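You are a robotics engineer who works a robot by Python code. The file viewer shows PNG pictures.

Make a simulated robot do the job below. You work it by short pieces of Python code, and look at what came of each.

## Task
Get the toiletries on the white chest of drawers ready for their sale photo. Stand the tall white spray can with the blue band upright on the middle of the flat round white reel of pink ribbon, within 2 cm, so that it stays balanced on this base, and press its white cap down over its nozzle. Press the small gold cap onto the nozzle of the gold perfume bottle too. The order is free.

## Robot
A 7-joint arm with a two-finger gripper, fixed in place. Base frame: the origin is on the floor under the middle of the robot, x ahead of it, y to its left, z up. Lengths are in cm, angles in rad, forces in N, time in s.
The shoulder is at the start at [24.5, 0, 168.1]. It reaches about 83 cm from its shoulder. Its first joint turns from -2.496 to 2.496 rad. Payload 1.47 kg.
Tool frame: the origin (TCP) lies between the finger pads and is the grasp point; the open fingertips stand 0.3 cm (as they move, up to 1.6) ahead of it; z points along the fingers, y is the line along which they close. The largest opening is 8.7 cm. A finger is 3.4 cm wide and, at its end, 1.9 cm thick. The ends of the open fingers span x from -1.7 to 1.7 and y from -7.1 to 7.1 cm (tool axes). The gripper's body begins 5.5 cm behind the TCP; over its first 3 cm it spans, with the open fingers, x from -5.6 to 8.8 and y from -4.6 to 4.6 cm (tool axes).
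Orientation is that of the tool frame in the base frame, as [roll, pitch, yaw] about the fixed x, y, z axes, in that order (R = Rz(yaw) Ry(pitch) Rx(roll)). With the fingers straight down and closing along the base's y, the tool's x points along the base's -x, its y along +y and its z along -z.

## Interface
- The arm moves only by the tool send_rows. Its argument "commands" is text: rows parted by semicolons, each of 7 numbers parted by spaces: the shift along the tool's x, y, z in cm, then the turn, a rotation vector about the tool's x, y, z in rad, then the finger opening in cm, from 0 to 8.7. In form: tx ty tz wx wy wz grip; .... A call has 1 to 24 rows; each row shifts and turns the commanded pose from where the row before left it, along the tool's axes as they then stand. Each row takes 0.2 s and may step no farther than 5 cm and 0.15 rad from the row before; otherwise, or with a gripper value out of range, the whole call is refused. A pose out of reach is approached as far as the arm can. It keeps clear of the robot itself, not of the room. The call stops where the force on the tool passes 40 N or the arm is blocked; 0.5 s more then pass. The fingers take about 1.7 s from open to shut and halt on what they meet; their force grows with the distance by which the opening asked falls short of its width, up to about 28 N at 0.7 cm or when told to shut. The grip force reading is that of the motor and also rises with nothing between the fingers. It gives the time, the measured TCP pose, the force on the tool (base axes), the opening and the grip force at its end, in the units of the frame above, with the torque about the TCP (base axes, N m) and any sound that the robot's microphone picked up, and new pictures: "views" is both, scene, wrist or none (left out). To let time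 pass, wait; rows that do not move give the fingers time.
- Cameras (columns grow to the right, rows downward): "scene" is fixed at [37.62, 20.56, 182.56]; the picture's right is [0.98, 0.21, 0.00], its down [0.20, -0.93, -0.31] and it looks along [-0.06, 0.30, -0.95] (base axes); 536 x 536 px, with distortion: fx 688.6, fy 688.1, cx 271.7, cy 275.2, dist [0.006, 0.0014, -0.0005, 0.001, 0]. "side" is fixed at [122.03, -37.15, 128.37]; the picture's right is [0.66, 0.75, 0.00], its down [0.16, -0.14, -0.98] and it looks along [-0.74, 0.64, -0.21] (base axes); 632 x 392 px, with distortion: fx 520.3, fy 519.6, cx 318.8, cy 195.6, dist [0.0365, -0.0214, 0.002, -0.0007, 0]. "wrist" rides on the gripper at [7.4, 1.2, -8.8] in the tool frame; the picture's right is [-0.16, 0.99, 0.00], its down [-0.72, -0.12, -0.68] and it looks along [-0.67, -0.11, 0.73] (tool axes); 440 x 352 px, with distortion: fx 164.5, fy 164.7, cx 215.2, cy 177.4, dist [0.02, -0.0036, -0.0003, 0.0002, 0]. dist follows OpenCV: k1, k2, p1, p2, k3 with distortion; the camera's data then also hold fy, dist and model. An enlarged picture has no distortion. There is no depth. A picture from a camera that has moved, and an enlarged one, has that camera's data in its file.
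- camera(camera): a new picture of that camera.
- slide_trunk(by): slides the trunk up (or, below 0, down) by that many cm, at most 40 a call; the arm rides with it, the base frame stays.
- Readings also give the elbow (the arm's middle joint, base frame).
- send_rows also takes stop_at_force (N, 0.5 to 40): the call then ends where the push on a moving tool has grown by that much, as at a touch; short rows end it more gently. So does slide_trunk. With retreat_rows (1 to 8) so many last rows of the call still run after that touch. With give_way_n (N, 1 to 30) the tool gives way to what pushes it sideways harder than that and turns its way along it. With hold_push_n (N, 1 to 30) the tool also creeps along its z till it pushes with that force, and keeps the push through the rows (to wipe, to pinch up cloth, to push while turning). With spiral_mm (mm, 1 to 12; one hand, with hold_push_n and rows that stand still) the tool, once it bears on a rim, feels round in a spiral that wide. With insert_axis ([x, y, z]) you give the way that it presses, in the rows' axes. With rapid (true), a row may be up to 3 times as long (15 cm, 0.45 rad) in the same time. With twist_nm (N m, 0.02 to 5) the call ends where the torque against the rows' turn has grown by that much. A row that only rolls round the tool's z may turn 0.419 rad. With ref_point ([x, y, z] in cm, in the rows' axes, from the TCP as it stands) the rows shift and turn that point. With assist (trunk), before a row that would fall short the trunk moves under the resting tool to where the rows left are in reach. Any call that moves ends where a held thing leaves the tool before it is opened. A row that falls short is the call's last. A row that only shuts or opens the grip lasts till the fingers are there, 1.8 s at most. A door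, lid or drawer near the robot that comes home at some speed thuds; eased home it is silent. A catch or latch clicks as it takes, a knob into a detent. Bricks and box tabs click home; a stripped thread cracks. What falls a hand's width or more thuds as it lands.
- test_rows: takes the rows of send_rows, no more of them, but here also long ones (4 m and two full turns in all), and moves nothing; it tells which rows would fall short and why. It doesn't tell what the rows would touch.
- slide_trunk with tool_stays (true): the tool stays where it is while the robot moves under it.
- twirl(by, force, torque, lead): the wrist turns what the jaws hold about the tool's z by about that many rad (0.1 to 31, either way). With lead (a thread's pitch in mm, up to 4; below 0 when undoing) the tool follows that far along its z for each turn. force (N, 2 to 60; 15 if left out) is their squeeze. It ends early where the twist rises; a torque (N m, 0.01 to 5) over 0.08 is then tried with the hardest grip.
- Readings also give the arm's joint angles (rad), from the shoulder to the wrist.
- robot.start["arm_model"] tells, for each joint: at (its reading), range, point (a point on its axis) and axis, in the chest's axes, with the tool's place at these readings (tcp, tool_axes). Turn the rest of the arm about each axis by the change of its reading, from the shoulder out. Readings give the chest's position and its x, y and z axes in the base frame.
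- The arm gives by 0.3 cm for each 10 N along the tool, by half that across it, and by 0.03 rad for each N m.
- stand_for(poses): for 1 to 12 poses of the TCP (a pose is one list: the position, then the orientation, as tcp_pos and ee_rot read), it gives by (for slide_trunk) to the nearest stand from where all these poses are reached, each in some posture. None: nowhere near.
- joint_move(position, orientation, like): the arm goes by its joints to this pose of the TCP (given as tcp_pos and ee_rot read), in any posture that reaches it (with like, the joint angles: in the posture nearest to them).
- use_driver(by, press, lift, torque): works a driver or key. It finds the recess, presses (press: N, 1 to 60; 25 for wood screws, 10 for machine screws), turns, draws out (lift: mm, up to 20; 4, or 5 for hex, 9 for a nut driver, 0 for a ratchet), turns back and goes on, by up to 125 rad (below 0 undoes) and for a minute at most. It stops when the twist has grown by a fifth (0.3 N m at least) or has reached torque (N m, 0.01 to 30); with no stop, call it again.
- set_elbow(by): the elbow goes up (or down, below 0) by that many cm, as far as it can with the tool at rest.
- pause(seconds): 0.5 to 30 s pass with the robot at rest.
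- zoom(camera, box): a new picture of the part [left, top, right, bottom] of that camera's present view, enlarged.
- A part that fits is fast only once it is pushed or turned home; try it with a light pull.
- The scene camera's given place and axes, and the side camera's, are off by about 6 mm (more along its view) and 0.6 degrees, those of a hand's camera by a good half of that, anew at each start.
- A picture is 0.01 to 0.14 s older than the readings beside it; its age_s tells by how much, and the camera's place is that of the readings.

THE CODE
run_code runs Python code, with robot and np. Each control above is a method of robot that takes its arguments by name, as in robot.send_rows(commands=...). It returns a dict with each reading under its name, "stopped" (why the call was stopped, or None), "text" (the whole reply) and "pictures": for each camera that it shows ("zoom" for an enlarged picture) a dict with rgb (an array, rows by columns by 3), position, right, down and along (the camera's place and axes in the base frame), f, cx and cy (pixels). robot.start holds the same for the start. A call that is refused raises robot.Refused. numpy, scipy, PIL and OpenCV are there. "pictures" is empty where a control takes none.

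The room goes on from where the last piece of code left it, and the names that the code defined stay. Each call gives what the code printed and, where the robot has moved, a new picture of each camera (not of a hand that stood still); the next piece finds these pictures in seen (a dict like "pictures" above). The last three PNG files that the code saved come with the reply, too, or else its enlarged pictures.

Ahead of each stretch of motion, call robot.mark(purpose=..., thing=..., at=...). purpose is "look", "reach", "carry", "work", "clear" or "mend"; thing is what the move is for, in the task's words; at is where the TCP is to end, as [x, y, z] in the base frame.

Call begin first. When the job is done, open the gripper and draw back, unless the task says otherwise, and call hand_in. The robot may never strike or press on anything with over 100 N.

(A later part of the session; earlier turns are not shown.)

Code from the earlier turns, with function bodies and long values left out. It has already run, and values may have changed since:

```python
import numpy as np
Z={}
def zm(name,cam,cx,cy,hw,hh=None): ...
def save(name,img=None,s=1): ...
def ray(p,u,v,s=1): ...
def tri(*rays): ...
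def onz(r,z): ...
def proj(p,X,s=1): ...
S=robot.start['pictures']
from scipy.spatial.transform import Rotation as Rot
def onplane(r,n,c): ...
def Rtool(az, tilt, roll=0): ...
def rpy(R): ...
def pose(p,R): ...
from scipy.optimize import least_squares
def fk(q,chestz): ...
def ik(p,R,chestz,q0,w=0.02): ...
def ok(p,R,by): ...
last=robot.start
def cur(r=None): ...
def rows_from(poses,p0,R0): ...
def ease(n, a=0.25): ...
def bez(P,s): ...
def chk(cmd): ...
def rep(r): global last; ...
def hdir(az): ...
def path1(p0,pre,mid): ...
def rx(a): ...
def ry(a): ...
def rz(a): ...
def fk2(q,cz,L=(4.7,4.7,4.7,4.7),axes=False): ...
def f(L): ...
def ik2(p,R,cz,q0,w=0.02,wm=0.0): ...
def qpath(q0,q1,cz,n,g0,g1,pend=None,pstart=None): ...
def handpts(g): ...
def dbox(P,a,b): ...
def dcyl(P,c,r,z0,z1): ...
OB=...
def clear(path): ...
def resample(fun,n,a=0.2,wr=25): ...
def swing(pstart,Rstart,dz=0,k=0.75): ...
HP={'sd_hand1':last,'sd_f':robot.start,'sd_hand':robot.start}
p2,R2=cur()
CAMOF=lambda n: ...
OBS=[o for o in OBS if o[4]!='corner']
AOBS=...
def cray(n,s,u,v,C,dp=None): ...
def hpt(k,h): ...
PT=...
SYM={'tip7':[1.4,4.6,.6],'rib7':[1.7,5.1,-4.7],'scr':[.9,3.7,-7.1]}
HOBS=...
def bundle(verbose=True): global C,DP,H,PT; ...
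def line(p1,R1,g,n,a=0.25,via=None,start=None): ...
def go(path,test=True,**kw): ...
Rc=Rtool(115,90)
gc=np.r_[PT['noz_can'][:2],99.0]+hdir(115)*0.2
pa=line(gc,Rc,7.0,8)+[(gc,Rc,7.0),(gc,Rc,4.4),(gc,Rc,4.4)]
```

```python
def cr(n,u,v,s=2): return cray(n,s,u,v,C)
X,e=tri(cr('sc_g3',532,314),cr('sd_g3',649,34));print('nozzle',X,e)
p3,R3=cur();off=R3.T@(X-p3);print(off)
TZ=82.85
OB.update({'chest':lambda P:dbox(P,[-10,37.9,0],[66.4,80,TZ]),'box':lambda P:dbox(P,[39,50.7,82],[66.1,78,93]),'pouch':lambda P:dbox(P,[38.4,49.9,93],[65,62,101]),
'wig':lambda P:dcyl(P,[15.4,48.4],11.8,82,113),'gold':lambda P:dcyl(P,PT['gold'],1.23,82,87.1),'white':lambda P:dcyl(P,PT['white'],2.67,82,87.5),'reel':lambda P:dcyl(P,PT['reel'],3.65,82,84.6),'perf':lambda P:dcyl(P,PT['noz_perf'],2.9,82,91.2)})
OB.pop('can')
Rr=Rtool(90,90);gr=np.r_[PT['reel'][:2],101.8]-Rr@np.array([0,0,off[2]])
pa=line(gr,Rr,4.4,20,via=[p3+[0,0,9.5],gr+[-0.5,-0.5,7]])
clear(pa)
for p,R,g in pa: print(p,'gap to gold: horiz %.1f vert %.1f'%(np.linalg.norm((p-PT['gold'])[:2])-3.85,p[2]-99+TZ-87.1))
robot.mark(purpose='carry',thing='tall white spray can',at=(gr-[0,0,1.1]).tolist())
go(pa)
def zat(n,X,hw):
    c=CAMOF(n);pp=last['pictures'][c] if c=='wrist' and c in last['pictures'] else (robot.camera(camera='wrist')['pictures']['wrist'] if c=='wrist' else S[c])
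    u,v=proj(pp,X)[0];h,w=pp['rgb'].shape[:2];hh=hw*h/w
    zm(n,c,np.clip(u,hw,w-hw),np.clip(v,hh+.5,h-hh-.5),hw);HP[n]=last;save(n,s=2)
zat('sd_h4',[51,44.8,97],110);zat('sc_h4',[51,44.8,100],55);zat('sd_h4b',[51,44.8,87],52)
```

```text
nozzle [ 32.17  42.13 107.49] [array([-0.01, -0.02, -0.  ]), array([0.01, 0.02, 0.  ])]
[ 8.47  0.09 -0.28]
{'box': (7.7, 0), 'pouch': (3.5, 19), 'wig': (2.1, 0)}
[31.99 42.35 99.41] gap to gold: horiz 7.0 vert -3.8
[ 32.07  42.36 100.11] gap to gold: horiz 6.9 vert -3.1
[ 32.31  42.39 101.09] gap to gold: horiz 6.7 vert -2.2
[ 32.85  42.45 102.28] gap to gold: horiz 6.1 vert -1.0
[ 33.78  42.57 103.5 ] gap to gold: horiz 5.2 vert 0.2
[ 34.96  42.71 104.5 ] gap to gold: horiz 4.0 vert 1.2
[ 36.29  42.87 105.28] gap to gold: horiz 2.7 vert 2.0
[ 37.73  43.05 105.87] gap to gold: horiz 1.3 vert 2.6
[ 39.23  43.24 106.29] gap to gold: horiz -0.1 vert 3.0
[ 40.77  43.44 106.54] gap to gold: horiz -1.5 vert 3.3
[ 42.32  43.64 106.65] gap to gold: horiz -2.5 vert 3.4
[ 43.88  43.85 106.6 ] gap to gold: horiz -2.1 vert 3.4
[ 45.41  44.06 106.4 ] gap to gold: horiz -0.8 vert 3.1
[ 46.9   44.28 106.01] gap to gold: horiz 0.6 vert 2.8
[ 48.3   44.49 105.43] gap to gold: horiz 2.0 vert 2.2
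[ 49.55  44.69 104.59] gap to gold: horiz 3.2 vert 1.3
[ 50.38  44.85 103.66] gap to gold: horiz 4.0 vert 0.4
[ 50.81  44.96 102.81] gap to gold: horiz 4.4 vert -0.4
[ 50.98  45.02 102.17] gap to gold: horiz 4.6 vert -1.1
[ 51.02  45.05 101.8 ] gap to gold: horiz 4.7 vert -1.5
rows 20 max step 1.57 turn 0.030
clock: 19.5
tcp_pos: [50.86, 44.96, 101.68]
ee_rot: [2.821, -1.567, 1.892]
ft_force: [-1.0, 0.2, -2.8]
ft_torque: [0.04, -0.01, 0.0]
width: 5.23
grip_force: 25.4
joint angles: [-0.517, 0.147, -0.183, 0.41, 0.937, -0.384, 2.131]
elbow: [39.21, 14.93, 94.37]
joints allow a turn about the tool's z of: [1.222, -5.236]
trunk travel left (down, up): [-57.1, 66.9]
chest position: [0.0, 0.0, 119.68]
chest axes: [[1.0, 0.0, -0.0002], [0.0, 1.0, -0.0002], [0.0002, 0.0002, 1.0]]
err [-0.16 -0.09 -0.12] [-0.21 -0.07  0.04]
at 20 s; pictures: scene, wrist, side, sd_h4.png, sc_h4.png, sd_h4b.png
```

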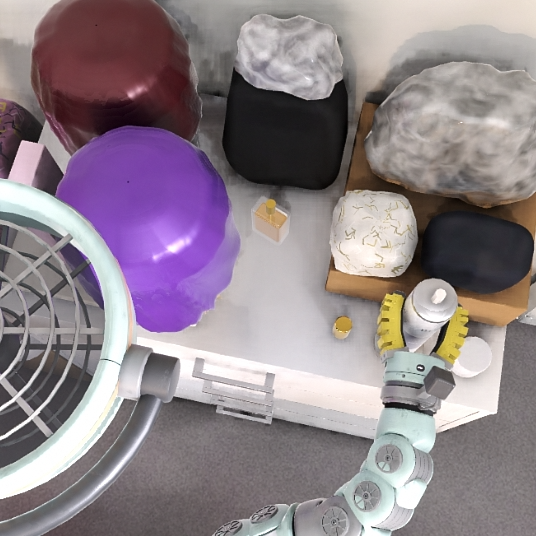

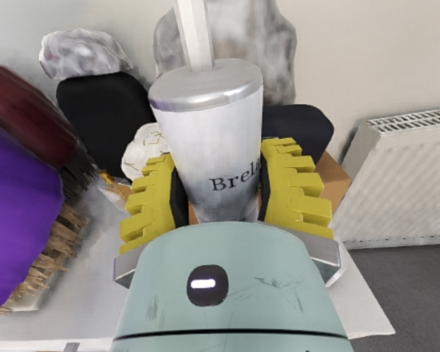

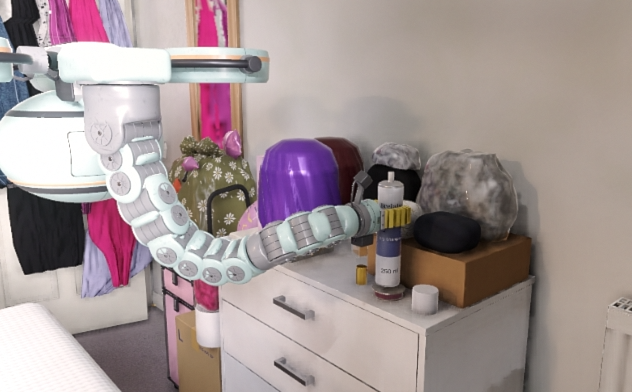

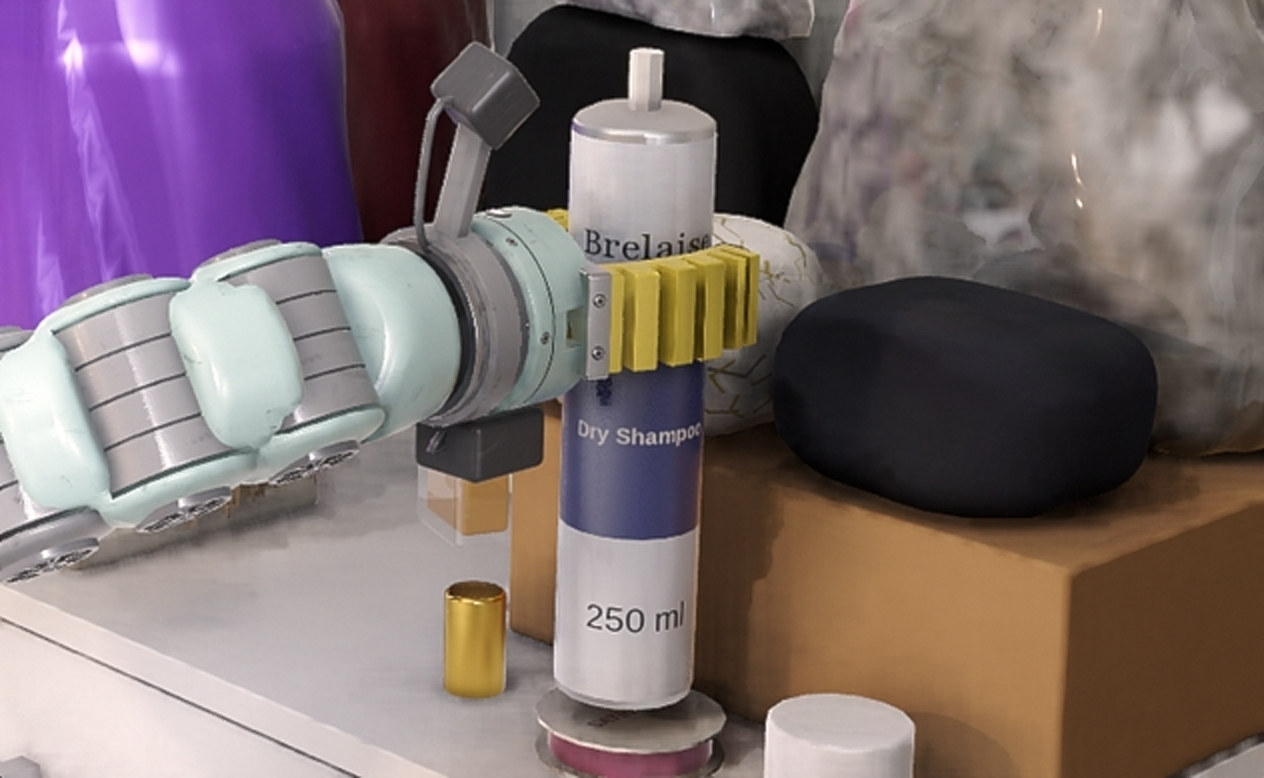

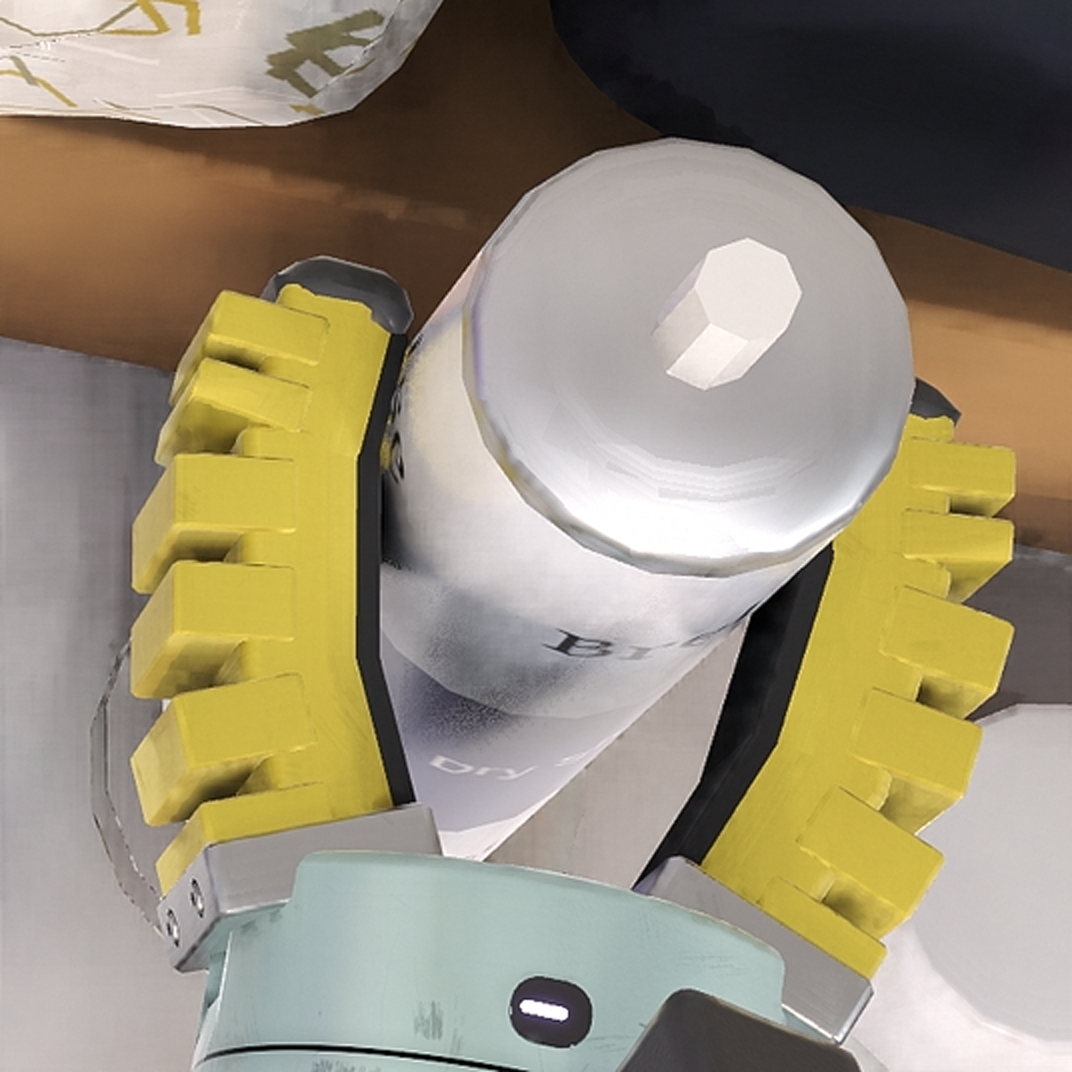

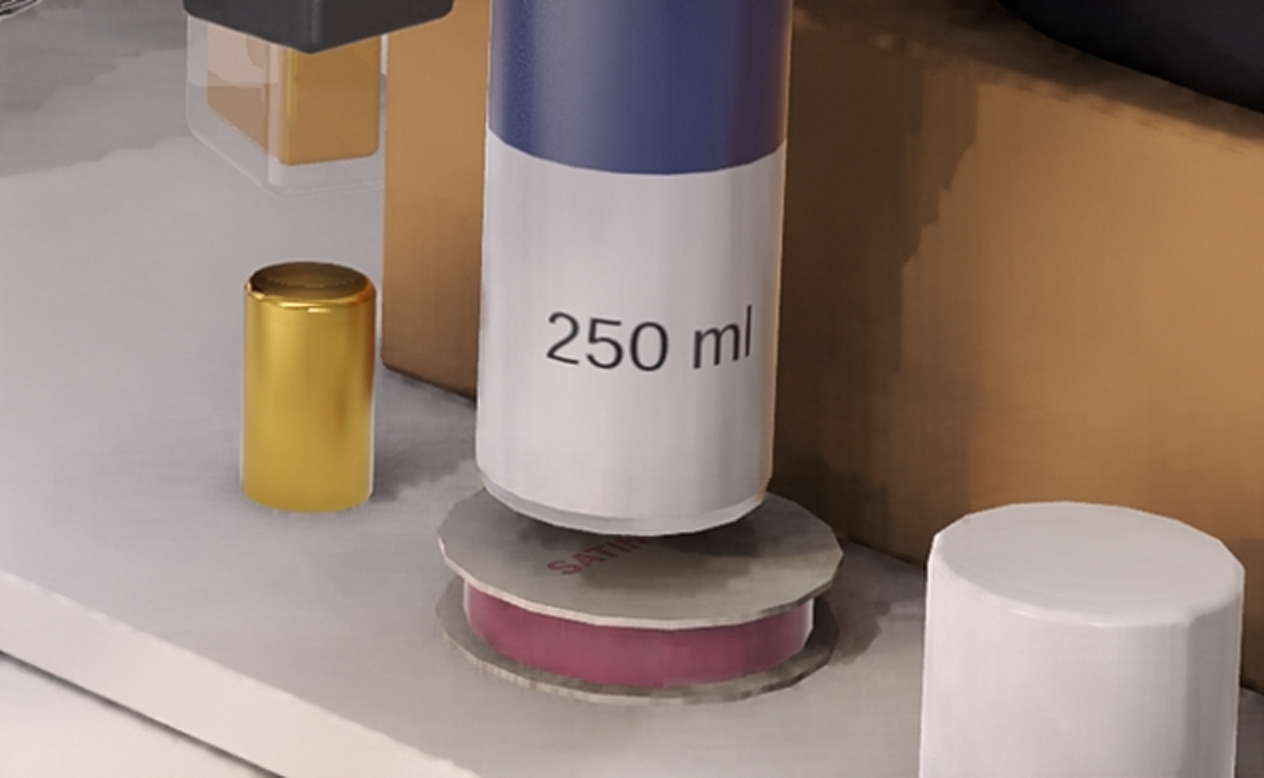

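```python
X,e=tri(cr('sc_h4',747,287),cr('sd_h4',646,51));print('nozzle',X,e)
def axis_off(n,a,b,P,s=2):
    o,d1=cr(n,*a,s);o,d2=cr(n,*b,s)
    d=d1[:2]/np.linalg.norm(d1[:2])+d2[:2]/np.linalg.norm(d2[:2]);d/=np.linalg.norm(d);nn=np.array([d[1],-d[0]])
    return float(nn@(o[:2]-np.array(P)[:2])),nn
print('bottom vs reel',axis_off('sd_h4b',(476,450),(773,462),PT['reel']),'top vs reel',axis_off('sd_h4',(570,135),(717,138),PT['reel']))
HOBS+=[('sd_h4',2,599,300,('f',1,1)),('sd_h4',2,598,353,('f',-1,1)),('sc_h4',2,197,898,('f',1,-1)),('sc_h4',2,172,928,('f',-1,-1))]
p4,R4=cur()
tgt=p4+[0.2,0.15,-0.5]
pa=line(tgt,Rr,4.4,2)+[(tgt-[0,0,0.15*k],Rr,4.4) for k in range(1,7)]
go(pa,stop_at_force=3)
zat('sd_h5',[51,44.8,87],52)
```

```text
nozzle [ 50.87  44.61 110.13] [array([-0., -0., -0.]), array([0., 0., 0.])]
bottom vs reel (-0.33260099258115317, array([0.75, 0.66])) top vs reel (-0.224368309310312, array([0.75, 0.66]))
rows 8 max step 0.28 turn 0.002
clock: 21.7
tcp_pos: [51.23, 45.07, 100.59]
ee_rot: [2.298, -1.569, 2.416]
ft_force: [0.1, 0.4, 0.8]
ft_torque: [0.02, -0.04, 0.02]
width: 5.23
grip_force: 26.1
joint angles: [-0.503, 0.147, -0.185, 0.396, 0.965, -0.375, 2.072]
elbow: [39.14, 14.93, 94.09]
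joints allow a turn about the tool's z of: [1.222, -5.061]
trunk travel left (down, up): [-57.1, 66.9]
chest position: [0.02, 0.01, 119.68]
chest axes: [[1.0, 0.0, 0.0], [0.0, 1.0, 0.0001], [0.0, -0.0001, 1.0]]
stopped in row 8: the force on the tool changed by as much as was asked; the commanded pose now lies on the row's line, as far along as the tool got
err [ 0.17 -0.04  0.31] [-0.07 -0.08  0.09]
at 22 s; pictures: scene, wrist, side, sd_h5.png
```

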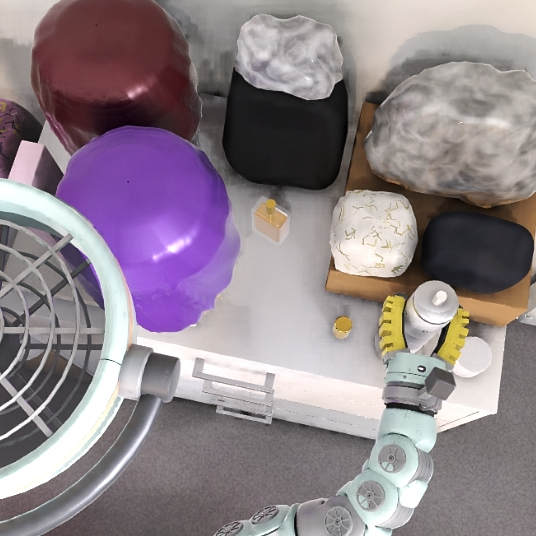

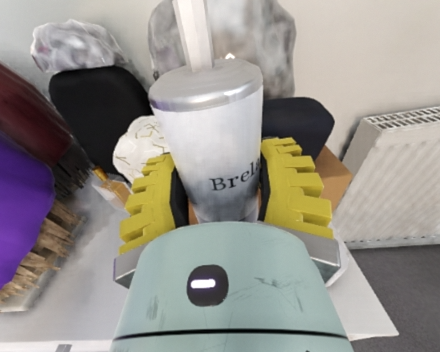

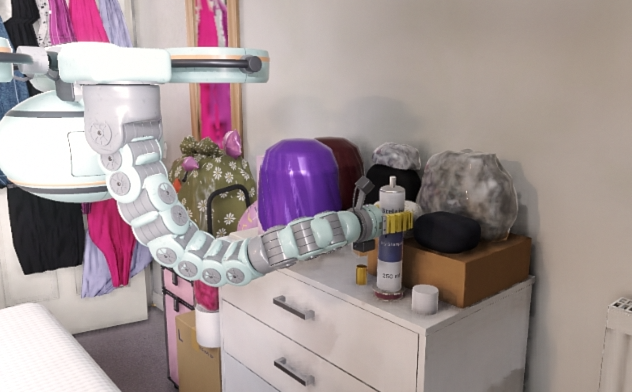

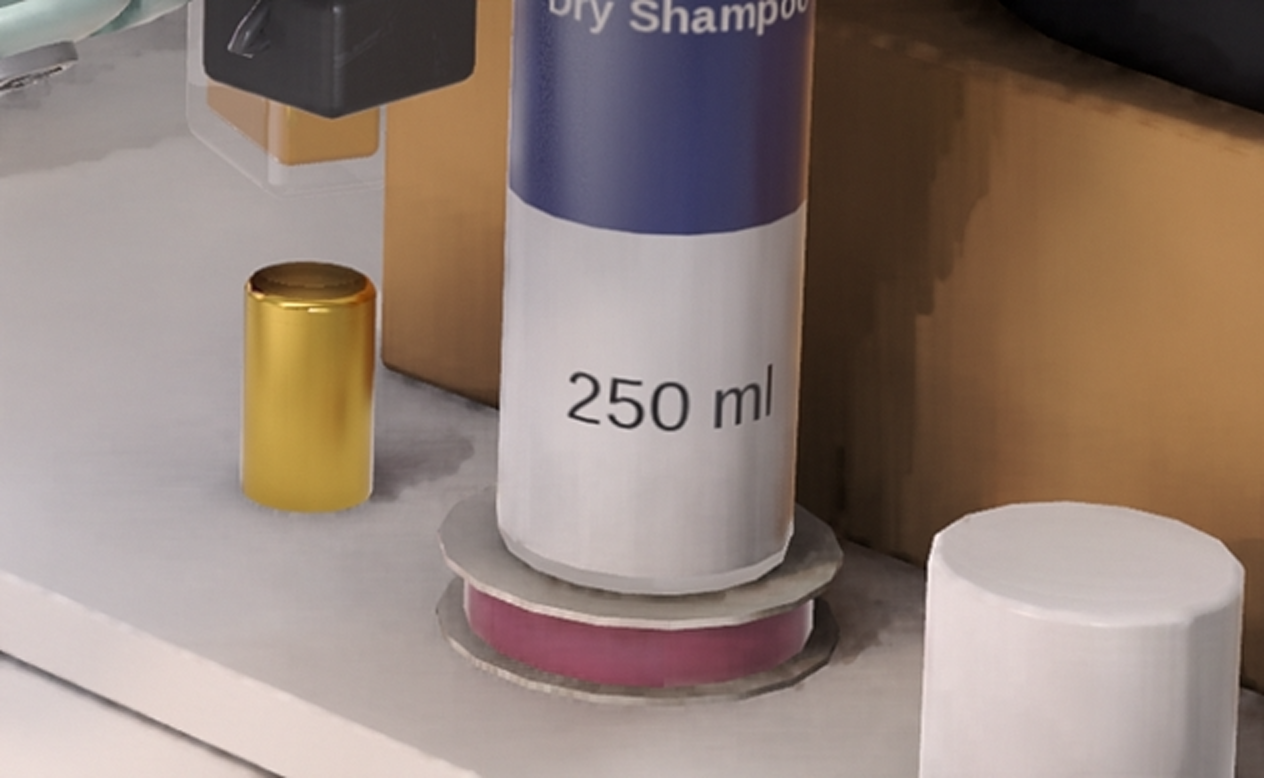

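```python
bundle(False)
print('edge',[onz(cr(n,u,v,s),TZ) for n,u,v,s in [('sc_gold',2,927,2),('sc_gold',660,1068,2),('z2',526,484,1),('z2',2,376,1)]])
print('edge side',[onz(cr('sd_caps',u,v),TZ) for u,v in [(2,432),(700,738)]])
print('corner',tri(cr('z2',526,484,1),cr('wr0',217,678)))
def tray(n,u,v,s=2):
    o,d=cr(n,u,v,s);p,R=cur(HP[n]);return R.T@(o-p),R.T@d
print('graybox',[onplane(tray('sd_hand',u,v),[1,0,0],-5.6) for u,v in [(735,366),(843,364),(735,195),(840,202)]])
print(tri(tray('sd_hand',843,364),tray('sd_h5',476,72)))
for az,t in [(90,75),(85,75),(80,75),(85,70),(80,70),(80,65),(75,65)]:
    R=Rtool(az,t);g=np.r_[PT['white'][:2],85.9]
    print(az,t,[(by,ok(g,R,by)) for by in (-46,-49,-52,-55)],end=' ');clear([(g,R,6.8)])
```

```text
cost 69.32133498688229 H [ 0.93  3.76 -7.01  3.5  -8.96] [0.03 0.03 0.06 0.04 0.06]
scene [-0.58 -0.1  -0.38] [-0.29 -0.26 -0.05]
side [-0.71  0.49 -0.16] [0.16 0.03 0.03]
wrist [ 0.32 -0.39 -0.11] [-0.25 -0.13  0.42]
gold [42.6  44.85 87.16] +- [0.06 0.09 0.09]
noz_can [ 31.93  42.06 107.46] +- [0.06 0.09 0.08]
noz_perf [29.26 57.99 93.74] +- [0.08 0.12 0.14]
reel [51.11 44.61 84.64] +- [0.06 0.09 0.09]
white [61.06 44.33 87.54] +- [0.06 0.09 0.08]
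zero [51.09 45.71 84.66] +- [0.06 0.09 0.08]
rib7 [ 1.8   4.8  -4.94] +- [0.06 0.03 0.08]
tip7 [1.5  4.36 0.31] +- [0.08 0.03 0.08]
pose 0.0 [-0.02 -0.02  0.  ] [ 0.    0.02 -0.01]
pose 6.0 [-0.01 -0.   -0.  ] [ 0.01 -0.   -0.01]
pose 11.3 [ 0.08 -0.07  0.01] [-0.03  0.03 -0.01]
pose 19.5 [-0.04  0.1  -0.01] [ 0.   -0.   -0.01]
Traceback (most recent call last):
  File "code24", line 3, in <module>
    print('edge',[onz(cr(n,u,v,s),TZ) for n,u,v,s in [('sc_gold',2,927,2),('sc_gold',660,1068,2),('z2',526,484,1),('z2',2,376,1)]])
                      ~~^^^^^^^^^
  File "code22", line 2, in cr
    def cr(n,u,v,s=2): return cray(n,s,u,v,C)
                              ~~~~^^^^^^^^^^^
  File "code18", line 18, in cray
    o,d=ray(Z[n],u,v,s);c=CAMOF(n);x=C[c]
                          ~~~~~^^^
  File "code18", line 3, in <lambda>
    CAMOF=lambda n:{'sc':'scene','sd':'side','wr':'wrist'}[n[:2]]
                   ~~~~~~~~~~~~~~~~~~~~~~~~~~~~~~~~~~~~~~~^^^^^^^
KeyError: 'z2'
at 22 s; pictures: none, as the robot has not moved
```

```python
Z['sc_z2']=Z['z2']
print('corner',tri(cr('sc_z2',526,484,1),cr('wr0',217,678)))
for zz in (82.85,83.0):
    print('edge',[onz(cr(n,u,v,s),zz) for n,u,v,s in [('sc_gold',2,927,2),('sc_gold',660,1068,2),('sc_z2',526,484,1),('sc_z2',2,376,1)]])
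    print('edge side',[onz(cr('sd_caps',u,v),zz) for u,v in [(2,432),(700,738)]])
def tray(n,u,v,s=2):
    o,d=cr(n,u,v,s);p,R=cur(HP[n]);return R.T@(o-p),R.T@d
print('graybox',[onplane(tray('sd_hand',u,v),[1,0,0],-5.6) for u,v in [(735,366),(843,364),(735,195),(840,202)]])
print(tri(tray('sd_hand',843,364),tray('sd_h5',476,72)))
for az,t in [(90,75),(85,75),(80,75),(85,70),(80,70),(80,65),(75,65)]:
    R=Rtool(az,t);g=np.r_[PT['white'][:2],85.9]
    print(az,t,[(by,robot.stand_for(poses=[pose(g+[0,0,-(by+40)],R)])['by']) for by in (-46,-49,-52,-55)],end=' ');clear([(g,R,6.8)])
zat('sd_edge',[62,40,83],52)
```

```text
corner (array([65.89, 37.48, 84.5 ]), [array([-0.04,  0.02, -0.01]), array([ 0.04, -0.02,  0.01])])
edge [array([40.88, 37.78, 82.85]), array([50.77, 37.74, 82.85]), array([66.43, 37.75, 82.85]), array([40.99, 37.64, 82.85])]
edge side [array([44.05, 38.05, 82.85]), array([60.45, 37.95, 82.85])]
edge [array([40.87, 37.75, 83.  ]), array([50.75, 37.71, 83.  ]), array([66.38, 37.72, 83.  ]), array([40.98, 37.61, 83.  ])]
edge side [array([44.31, 37.8 , 83.  ]), array([60.65, 37.7 , 83.  ])]
graybox [array([-5.6 , -1.55, -6.56]), array([-5.6 ,  1.3 , -6.71]), array([ -5.6 ,  -1.45, -10.08]), array([ -5.6 ,   1.29, -10.11])]
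(array([-5.45,  1.39, -6.73]), [array([ 0.01, -0.01, -0.01]), array([-0.01,  0.01,  0.01])])
90 75 [(-46, -10.0), (-49, -10.0), (-52, 0.0), (-55, 0.0)] {'chest': (1.0, 0), 'box': (5.2, 0), 'pouch': (7.2, 0), 'white': (0.9, 0), 'reel': (-0.1, 0)}
85 75 [(-46, -10.0), (-49, -10.0), (-52, 0.0), (-55, 0.0)] {'chest': (1.0, 0), 'box': (4.8, 0), 'pouch': (6.9, 0), 'white': (0.9, 0), 'reel': (-0.2, 0)}
80 75 [(-46, -10.0), (-49, 0.0), (-52, 0.0), (-55, 0.0)] {'chest': (1.0, 0), 'box': (4.5, 0), 'pouch': (6.7, 0), 'white': (0.9, 0), 'reel': (-0.2, 0)}
85 70 [(-46, -10.0), (-49, 0.0), (-52, 0.0), (-55, 0.0)] {'chest': (1.2, 0), 'box': (4.7, 0), 'pouch': (7.0, 0), 'white': (0.9, 0), 'reel': (-0.2, 0)}
80 70 [(-46, -10.0), (-49, 0.0), (-52, 0.0), (-55, 0.0)] {'chest': (1.2, 0), 'box': (4.3, 0), 'pouch': (6.7, 0), 'white': (0.9, 0), 'reel': (-0.2, 0)}
80 65 [(-46, 0.0), (-49, 0.0), (-52, 0.0), (-55, 0.0)] {'chest': (1.2, 0), 'box': (4.2, 0), 'pouch': (6.8, 0), 'white': (0.9, 0), 'reel': (-0.1, 0)}
75 65 [(-46, 0.0), (-49, 0.0), (-52, 0.0), (-55, 0.0)] {'chest': (1.2, 0), 'box': (3.9, 0), 'pouch': (6.4, 0), 'white': (0.9, 0), 'reel': (-0.1, 0)}
at 22 s; pictures: scene, wrist, side, sd_edge.png
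```

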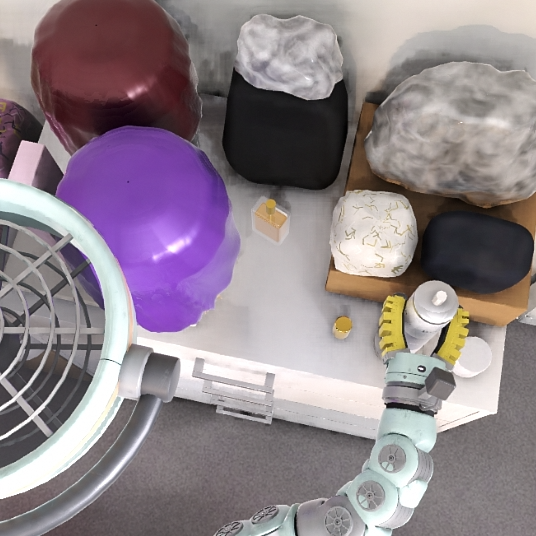

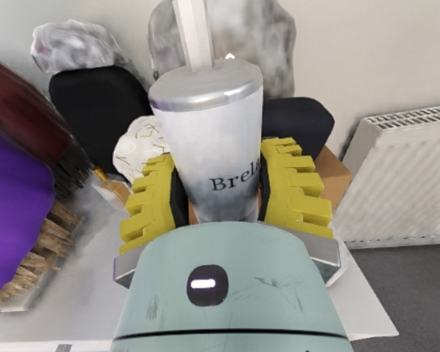

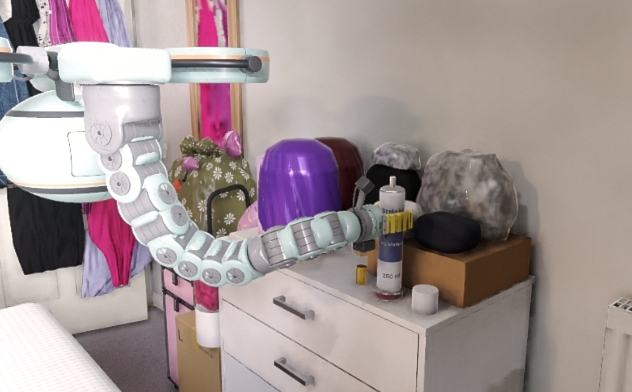

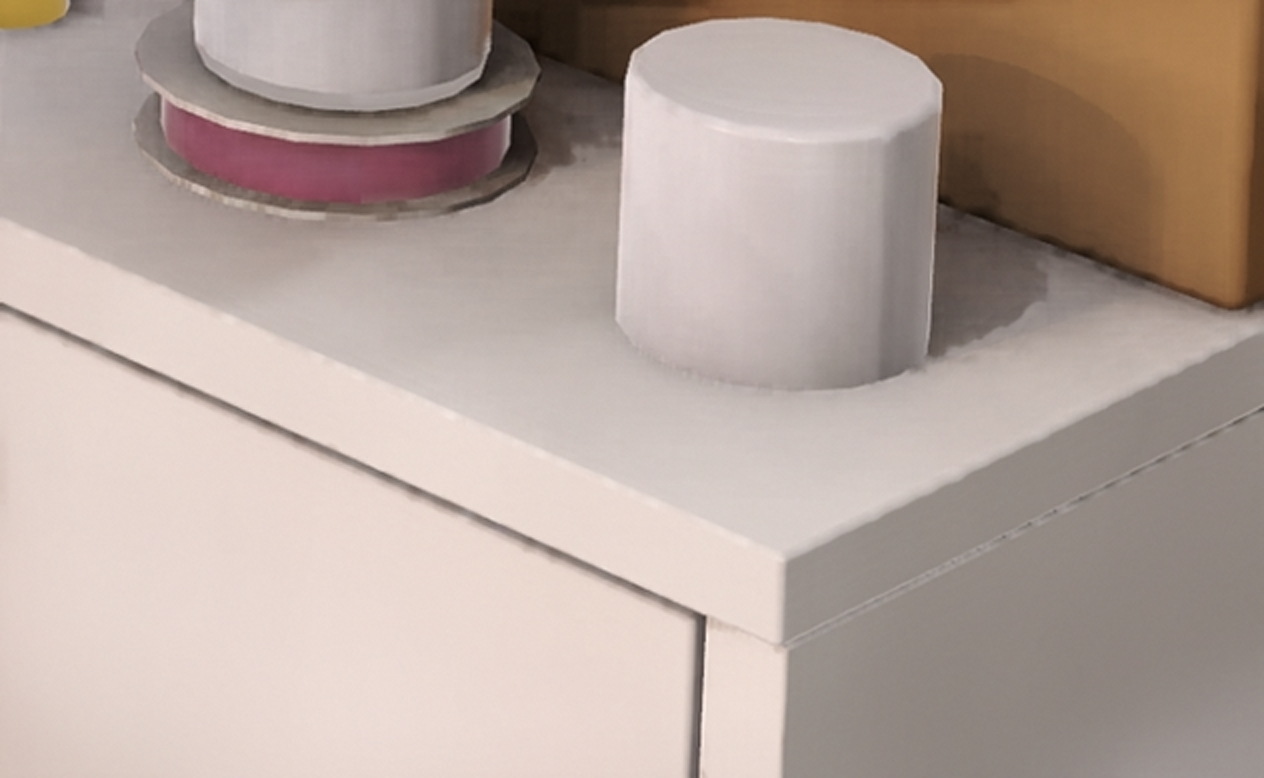

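```python
TZ=83.0
def fingerline(g):
    ks=np.linspace(0,4.5,91);best=None
    for k in ks:
        an=np.radians([37-9.2*k,37-15*k,37-17.5*k]);pts=[np.array([1.93,-5.05])]
        for a,l in zip(an,(2.05,2.55,2.5)): pts.append(pts[-1]+l*np.array([np.sin(a),np.cos(a)]))
        w=2*min(pts[2][0]-0.3*max(0,1-k/2.2),pts[2][0]+1.0*np.sin(an[2]))
        if best is None or abs(w-g)<best[0]: best=(abs(w-g),pts,an)
    return best[1:]
from functools import lru_cache
@lru_cache(None)
def handpts(g):
    pts,an=fingerline(g);P=[]
    for sg in (1,-1):
        for i in range(3):
            for t in np.linspace(-0.5 if i==0 else 0,1,5):
                for o in (0,1.2,2.5):
                    q=pts[i]+(pts[i+1]-pts[i])*t+o*np.array([np.cos(an[i]),-np.sin(an[i])])
                    for x in (-1.7,0,1.7): P.append([x,sg*q[0],q[1]])
    for z in np.arange(-6,-19,-1.0):
        r=3.7 if z>-15 else 4.5
        for a in np.arange(0,360,15): P.append([r*np.cos(np.radians(a)),r*np.sin(np.radians(a)),z])
    for y in (-1.6,0,1.6):
        for z in (-6.6,-8.6,-10.2):
            for x in (-4,-4.5,-5,-5.6): P.append([x,y,z])
    for y in (-.5,1.2,2.9):
        for z in (-7.5,-9,-12): P+= [[10,y,z],[6,y,z]]
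    return np.array(P)
OB['chest']=lambda P:dbox(P,[-10,37.7,0],[66.4,80,TZ])
canxy=np.array([51.25,44.72]);OB['can']=lambda P:dcyl(P,canxy,2.63,84.6,109.1)
Rw=Rtool(87,76);gw=np.r_[PT['white'][:2],86.2];prew=gw-hdir(87)*6
p5,R5=cur();top=np.r_[prew[:2],p5[2]]
rv=Rot.from_matrix(Rw@R5.T).as_rotvec()
pa=[(p5,R5,6.5)]+resample(lambda s:(bez([p5,p5+[0,-5,0],p5+[-0.5,-8.5,0],p5+[1.5,-8.5,0],top],s),Rot.from_rotvec(rv*s**2).as_matrix()@R5,6.5),13)
for x in pa: print(x[0],end=' ');clear([x])
clear([(prew+[0,0,h],Rw,6.5) for h in np.linspace(0,14,15)]);clear([(prew+(gw-prew)*s,Rw,6.5) for s in np.linspace(0,1,7)])
robot.mark(purpose='clear',thing='tall white spray can',at=top.tolist())
r=go(pa)
if r and r['stopped'] is None:
    zat('wr6_can',[51.2,44.7,104],70);zat('wr6_white',PT['white'],45)
    robot.mark(purpose='reach',thing='white cap of the spray can',at=gw.tolist())
    rep(robot.slide_trunk(by=round(86.2-cur()[0][2]-0.1,2)))
    zat('wr7_white',PT['white'],50);zat('sc_h7',prew+[0,1,0],65);zat('sd_h7',prew,80)
```

```text
[ 51.23  45.07 100.59] {'box': (7.0, 0), 'pouch': (3.0, 0), 'can': (0.7, 0)}
[ 51.23  44.53 100.59] {'box': (7.3, 0), 'pouch': (3.6, 0), 'can': (0.8, 0)}
[ 51.21  43.38 100.59] {'pouch': (4.7, 0), 'can': (1.0, 0)}
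[ 51.2   41.8  100.59] {'pouch': (6.3, 0), 'can': (1.2, 0)}
[ 51.27  40.26 100.59] {'pouch': (7.9, 0), 'can': (1.9, 0)}
[ 51.57  38.81 100.59] {'can': (2.7, 0)}
[ 52.38  37.77 100.59] {'can': (3.0, 0)}
[ 53.6   37.36 100.59] {'can': (2.9, 0)}
[ 54.96  37.34 100.59] {'can': (2.6, 0)}
[ 56.36  37.49 100.59] {'can': (2.6, 0)}
[ 57.78  37.72 100.59] {'can': (2.5, 0)}
[ 59.21  38.01 100.59] {'can': (2.4, 0)}
[ 60.25  38.23 100.59] {'can': (2.7, 0)}
[ 60.75  38.34 100.59] {'can': (2.9, 0)}
{'chest': (1.1, 0), 'white': (2.7, 0), 'reel': (2.5, 0), 'can': (2.9, 0)}
{'chest': (0.9, 6), 'box': (4.0, 6), 'pouch': (6.5, 6), 'white': (0.7, 6), 'reel': (0.1, 5), 'can': (1.0, 4)}
rows 14 max step 1.57 turn 0.036
clock: 25.4
tcp_pos: [60.74, 38.23, 100.66]
ee_rot: [-3.135, -1.332, 1.504]
ft_force: [0.1, 0.7, -0.8]
ft_torque: [0.01, 0.02, -0.02]
width: 6.69
grip_force: 3.1
joint angles: [-0.271, 0.218, -0.138, 0.374, 0.909, -0.473, 2.231]
elbow: [46.73, 10.85, 97.82]
joints allow a turn about the tool's z of: [1.047, -5.236]
trunk travel left (down, up): [-57.1, 66.9]
chest position: [0.01, 0.01, 119.68]
chest axes: [[1.0, 0.0, -0.0001], [0.0, 1.0, 0.0], [0.0001, 0.0, 1.0]]
err [-0.01 -0.11  0.07] [ 0.32  0.07 -0.46]
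clock: 27.8
tcp_pos: [60.77, 38.41, 86.09]
ee_rot: [-3.135, -1.332, 1.504]
ft_force: [0.8, 0.1, 0.2]
ft_torque: [-0.01, -0.01, 0.02]
width: 6.69
grip_force: 3.5
joint angles: [-0.302, 0.22, -0.106, 0.375, 0.953, -0.468, 2.244]
elbow: [46.99, 10.9, 83.61]
trunk travel left (down, up): [-42.5, 81.5]
chest position: [-0.08, 0.03, 105.09]
chest axes: [[1.0, 0.0, 0.0001], [0.0, 1.0, 0.0001], [-0.0001, -0.0001, 1.0]]
at 28 s; pictures: scene, wrist, side, wr7_white.png, sc_h7.png, sd_h7.png
```

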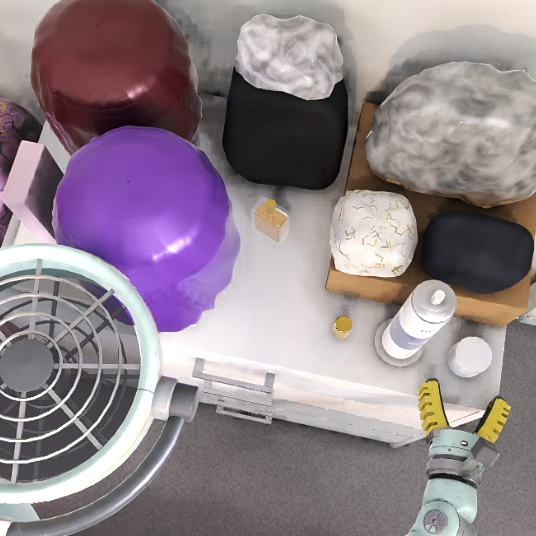

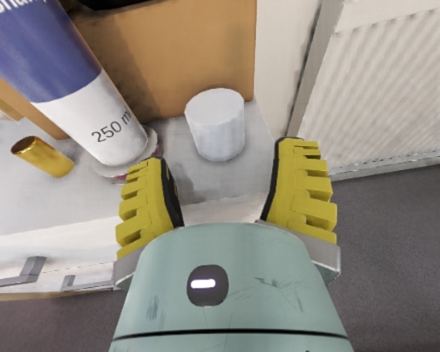

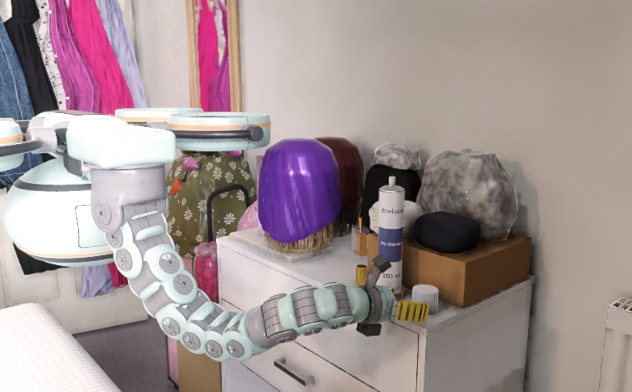

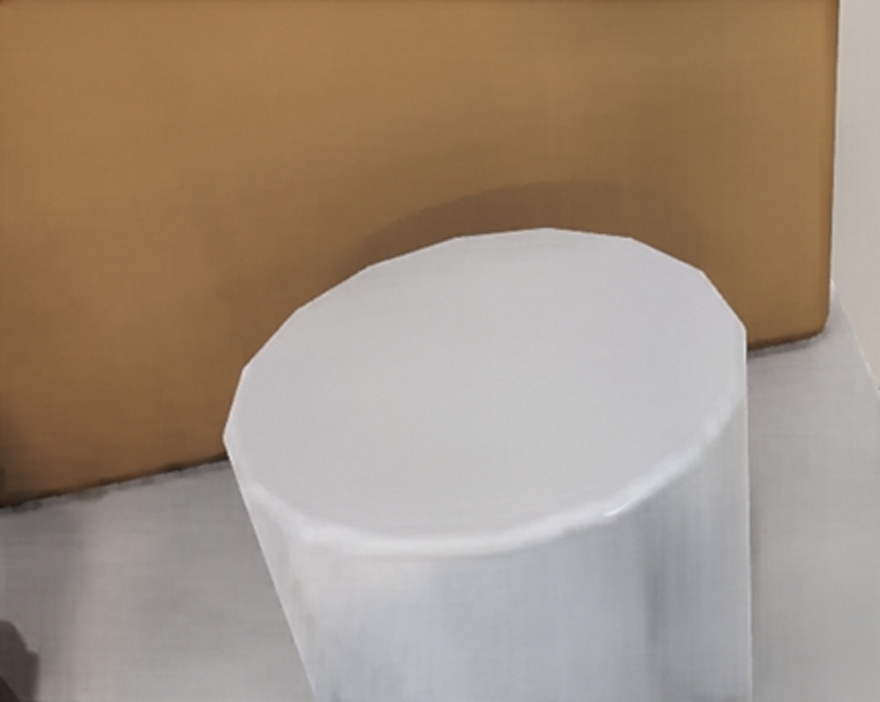

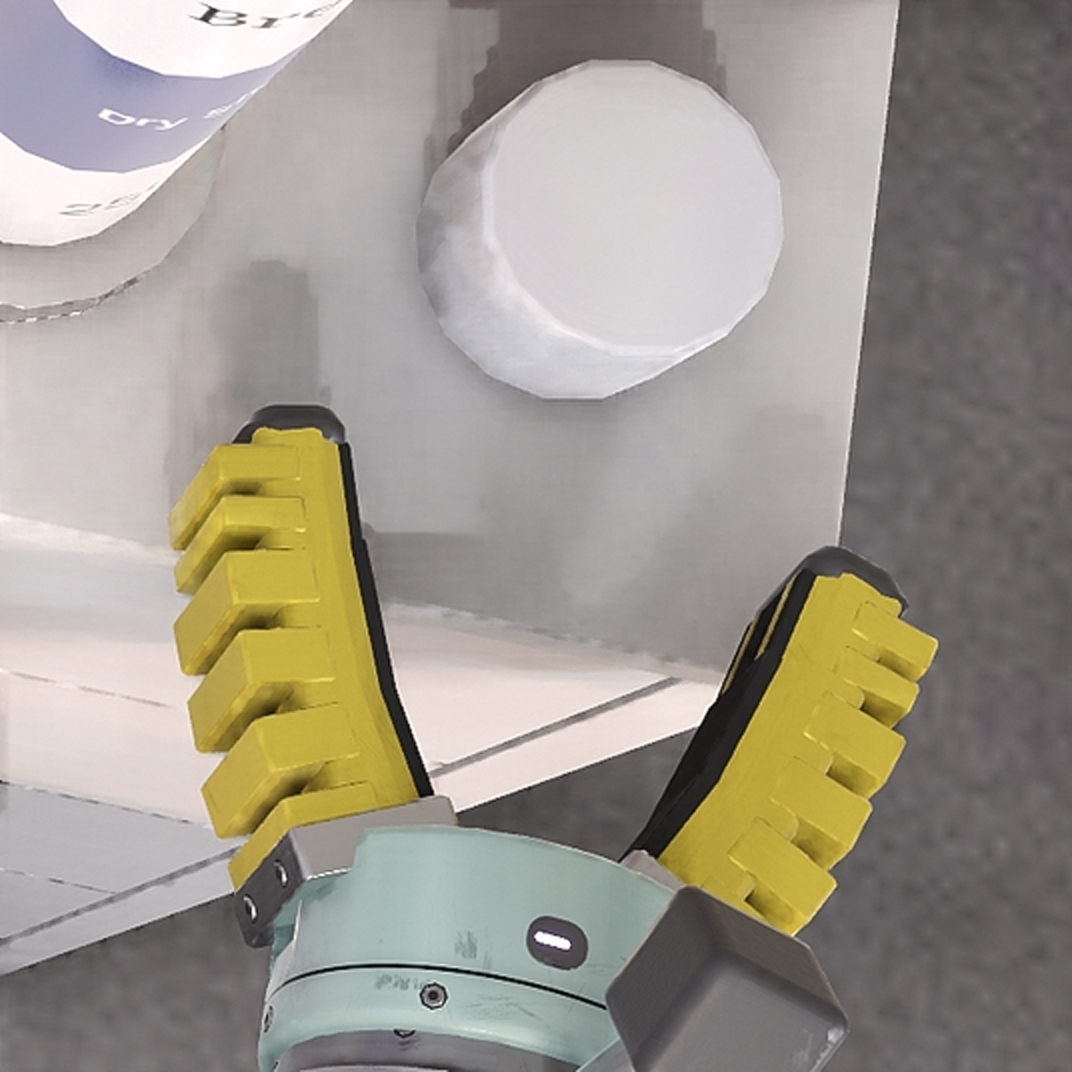

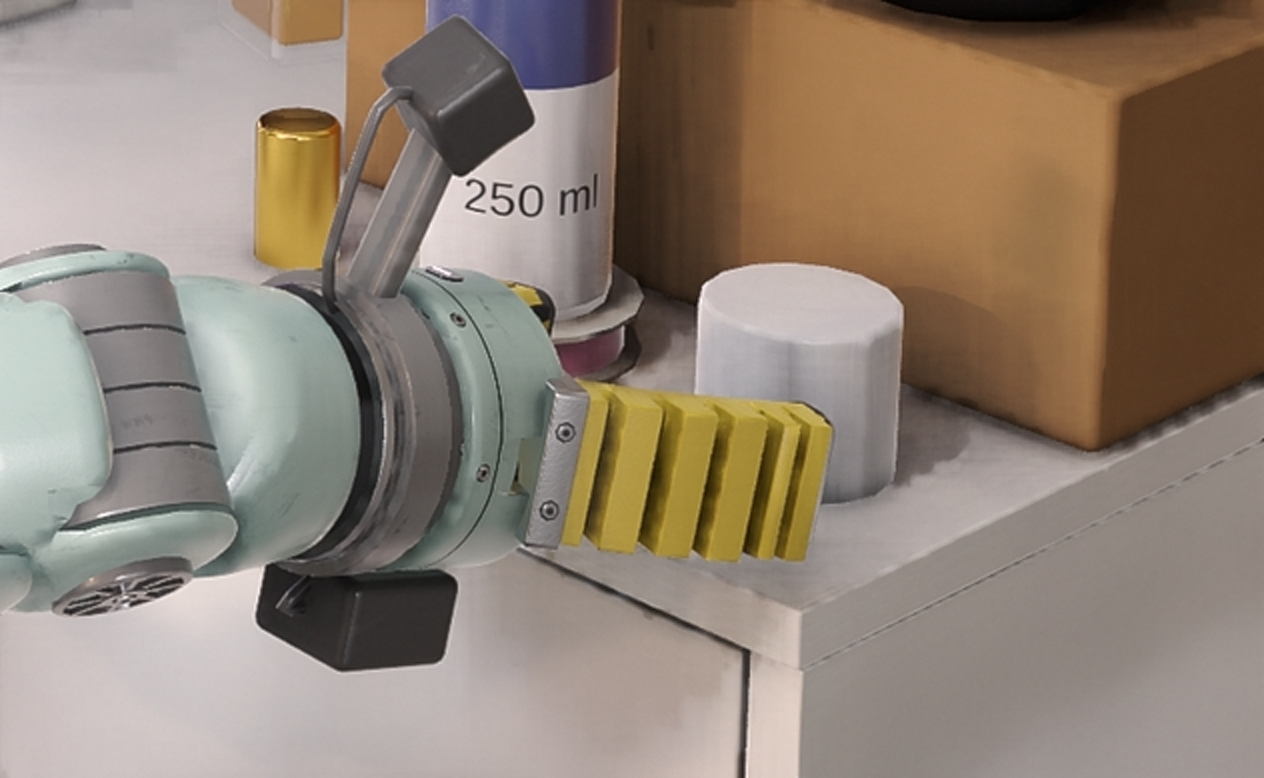

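```python
HOBS+=[('sd_h7',2,565,432,('f',1,1)),('sd_h7',2,549,510,('f',-1,1)),('sc_h7',2,281,874,('f',1,-1)),('sc_h7',2,250,908,('f',-1,-1)),('sc_h7',2,433,995,('b',330)),('sd_h7',2,458,320,('b',30)),('sd_h7',2,484,473,('b',90))]
AOBS+=[('wr7_white',2,(224,437),(747,335),'white')]
bundle()
p7,R7=cur()
print('finger outer',[onplane(tray('sc_h7',u,v),[1,0,0],1.75) for u,v in [(216,446),(937,642),(340,444),(815,574)]])
zat('sc_n8',[51.2,44.7,107],45);zat('sd_n8',[51.2,44.7,108],52)
save('wr6_can',s=2)
```

```text
wr0 zero [-0.05  0.06  0.03]
wr0 white [ 0.   -0.07 -0.05]
sd_f ('f', 1, -1) [-0.03 -0.05 -0.05]
sd_f ('f', -1, -1) [-0.03 -0.05 -0.06]
sd_hand1 ('f', 1, -1) [-0.04 -0.08 -0.02]
sd_hand1 ('f', -1, -1) [-0.03 -0.09 -0.06]
sd_hand2 ('f', 1, 1) [ 0.01 -0.01 -0.05]
sd_hand2 ('f', -1, 1) [ 0.02 -0.   -0.05]
sd_hand ('b', 270) [0.05 0.07 0.08]
sd_hand ('b', 210) [0.07 0.1  0.07]
sd_hand1 ('b', 270) [0.02 0.07 0.05]
sd_hand1 ('b', 210) [0.03 0.1  0.06]
sd_hand2 ('b', 90) [-0.01  0.02  0.05]
sc_hand2 ('b', 330) [-0.1   0.05  0.  ]
sd_h4 ('f', 1, 1) [-0.08 -0.07 -0.01]
sd_h4 ('f', -1, 1) [-0.1  -0.08  0.01]
sc_h4 ('f', -1, -1) [ 0.05 -0.02  0.  ]
sd_h7 ('f', 1, 1) [-0.01 -0.03 -0.04]
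sd_h7 ('f', -1, 1) [-0.01 -0.04 -0.04]
sc_h7 ('f', 1, -1) [ 0.05 -0.01  0.01]
sc_h7 ('f', -1, -1) [ 0.06 -0.03  0.01]
sc_h7 ('b', 330) [-0.05  0.07 -0.  ]
sd_h7 ('b', 90) [0.03 0.05 0.04]
wr2_can noz_can axis 0.013 dia 5.23
wr2_canb noz_can axis -0.022 dia 5.19
sd_cantop noz_can axis -0.000 dia 5.24
sd_perf noz_can axis 0.009 dia 5.24
sc_can noz_can axis 0.001 dia 5.27
wr7_white white axis -0.026 dia 5.10
cost 85.46566183327042 H [ 0.93  3.78 -7.02  3.48 -9.01] [0.02 0.03 0.06 0.03 0.06]
scene [-0.57 -0.14 -0.44] [-0.27 -0.29  0.1 ]
side [-0.58  0.54 -0.06] [ 0.13 -0.01  0.1 ]
wrist [ 0.31 -0.37 -0.13] [-0.24 -0.1   0.41]
gold [42.59 44.86 87.13] +- [0.05 0.08 0.09]
noz_can [ 31.93  42.04 107.45] +- [0.06 0.08 0.08]
noz_perf [29.22 57.97 93.7 ] +- [0.08 0.12 0.13]
reel [51.1  44.64 84.61] +- [0.05 0.08 0.08]
white [61.03 44.39 87.52] +- [0.05 0.07 0.07]
zero [51.08 45.74 84.64] +- [0.05 0.08 0.08]
rib7 [ 1.79  4.8  -4.96] +- [0.06 0.03 0.07]
tip7 [1.5  4.36 0.28] +- [0.08 0.03 0.08]
pose 0.0 [-0.02 -0.01  0.01] [-0.    0.02  0.  ]
pose 6.0 [ 0.01 -0.   -0.03] [ 0.02  0.01 -0.01]
pose 11.3 [ 0.08 -0.06  0.01] [-0.04  0.04  0.05]
pose 19.5 [-0.03  0.11 -0.  ] [ 0.   -0.   -0.01]
pose 27.8 [-0.02 -0.04  0.01] [ 0.02 -0.03 -0.06]
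finger outer [array([ 1.75, -6.15, -0.43]), array([ 1.75,  5.94, -0.4 ]), array([ 1.75, -4.14,  0.21]), array([1.75, 3.86, 0.21])]
at 28 s; pictures: sc_n8.png, sd_n8.png, wr6_can.png
```

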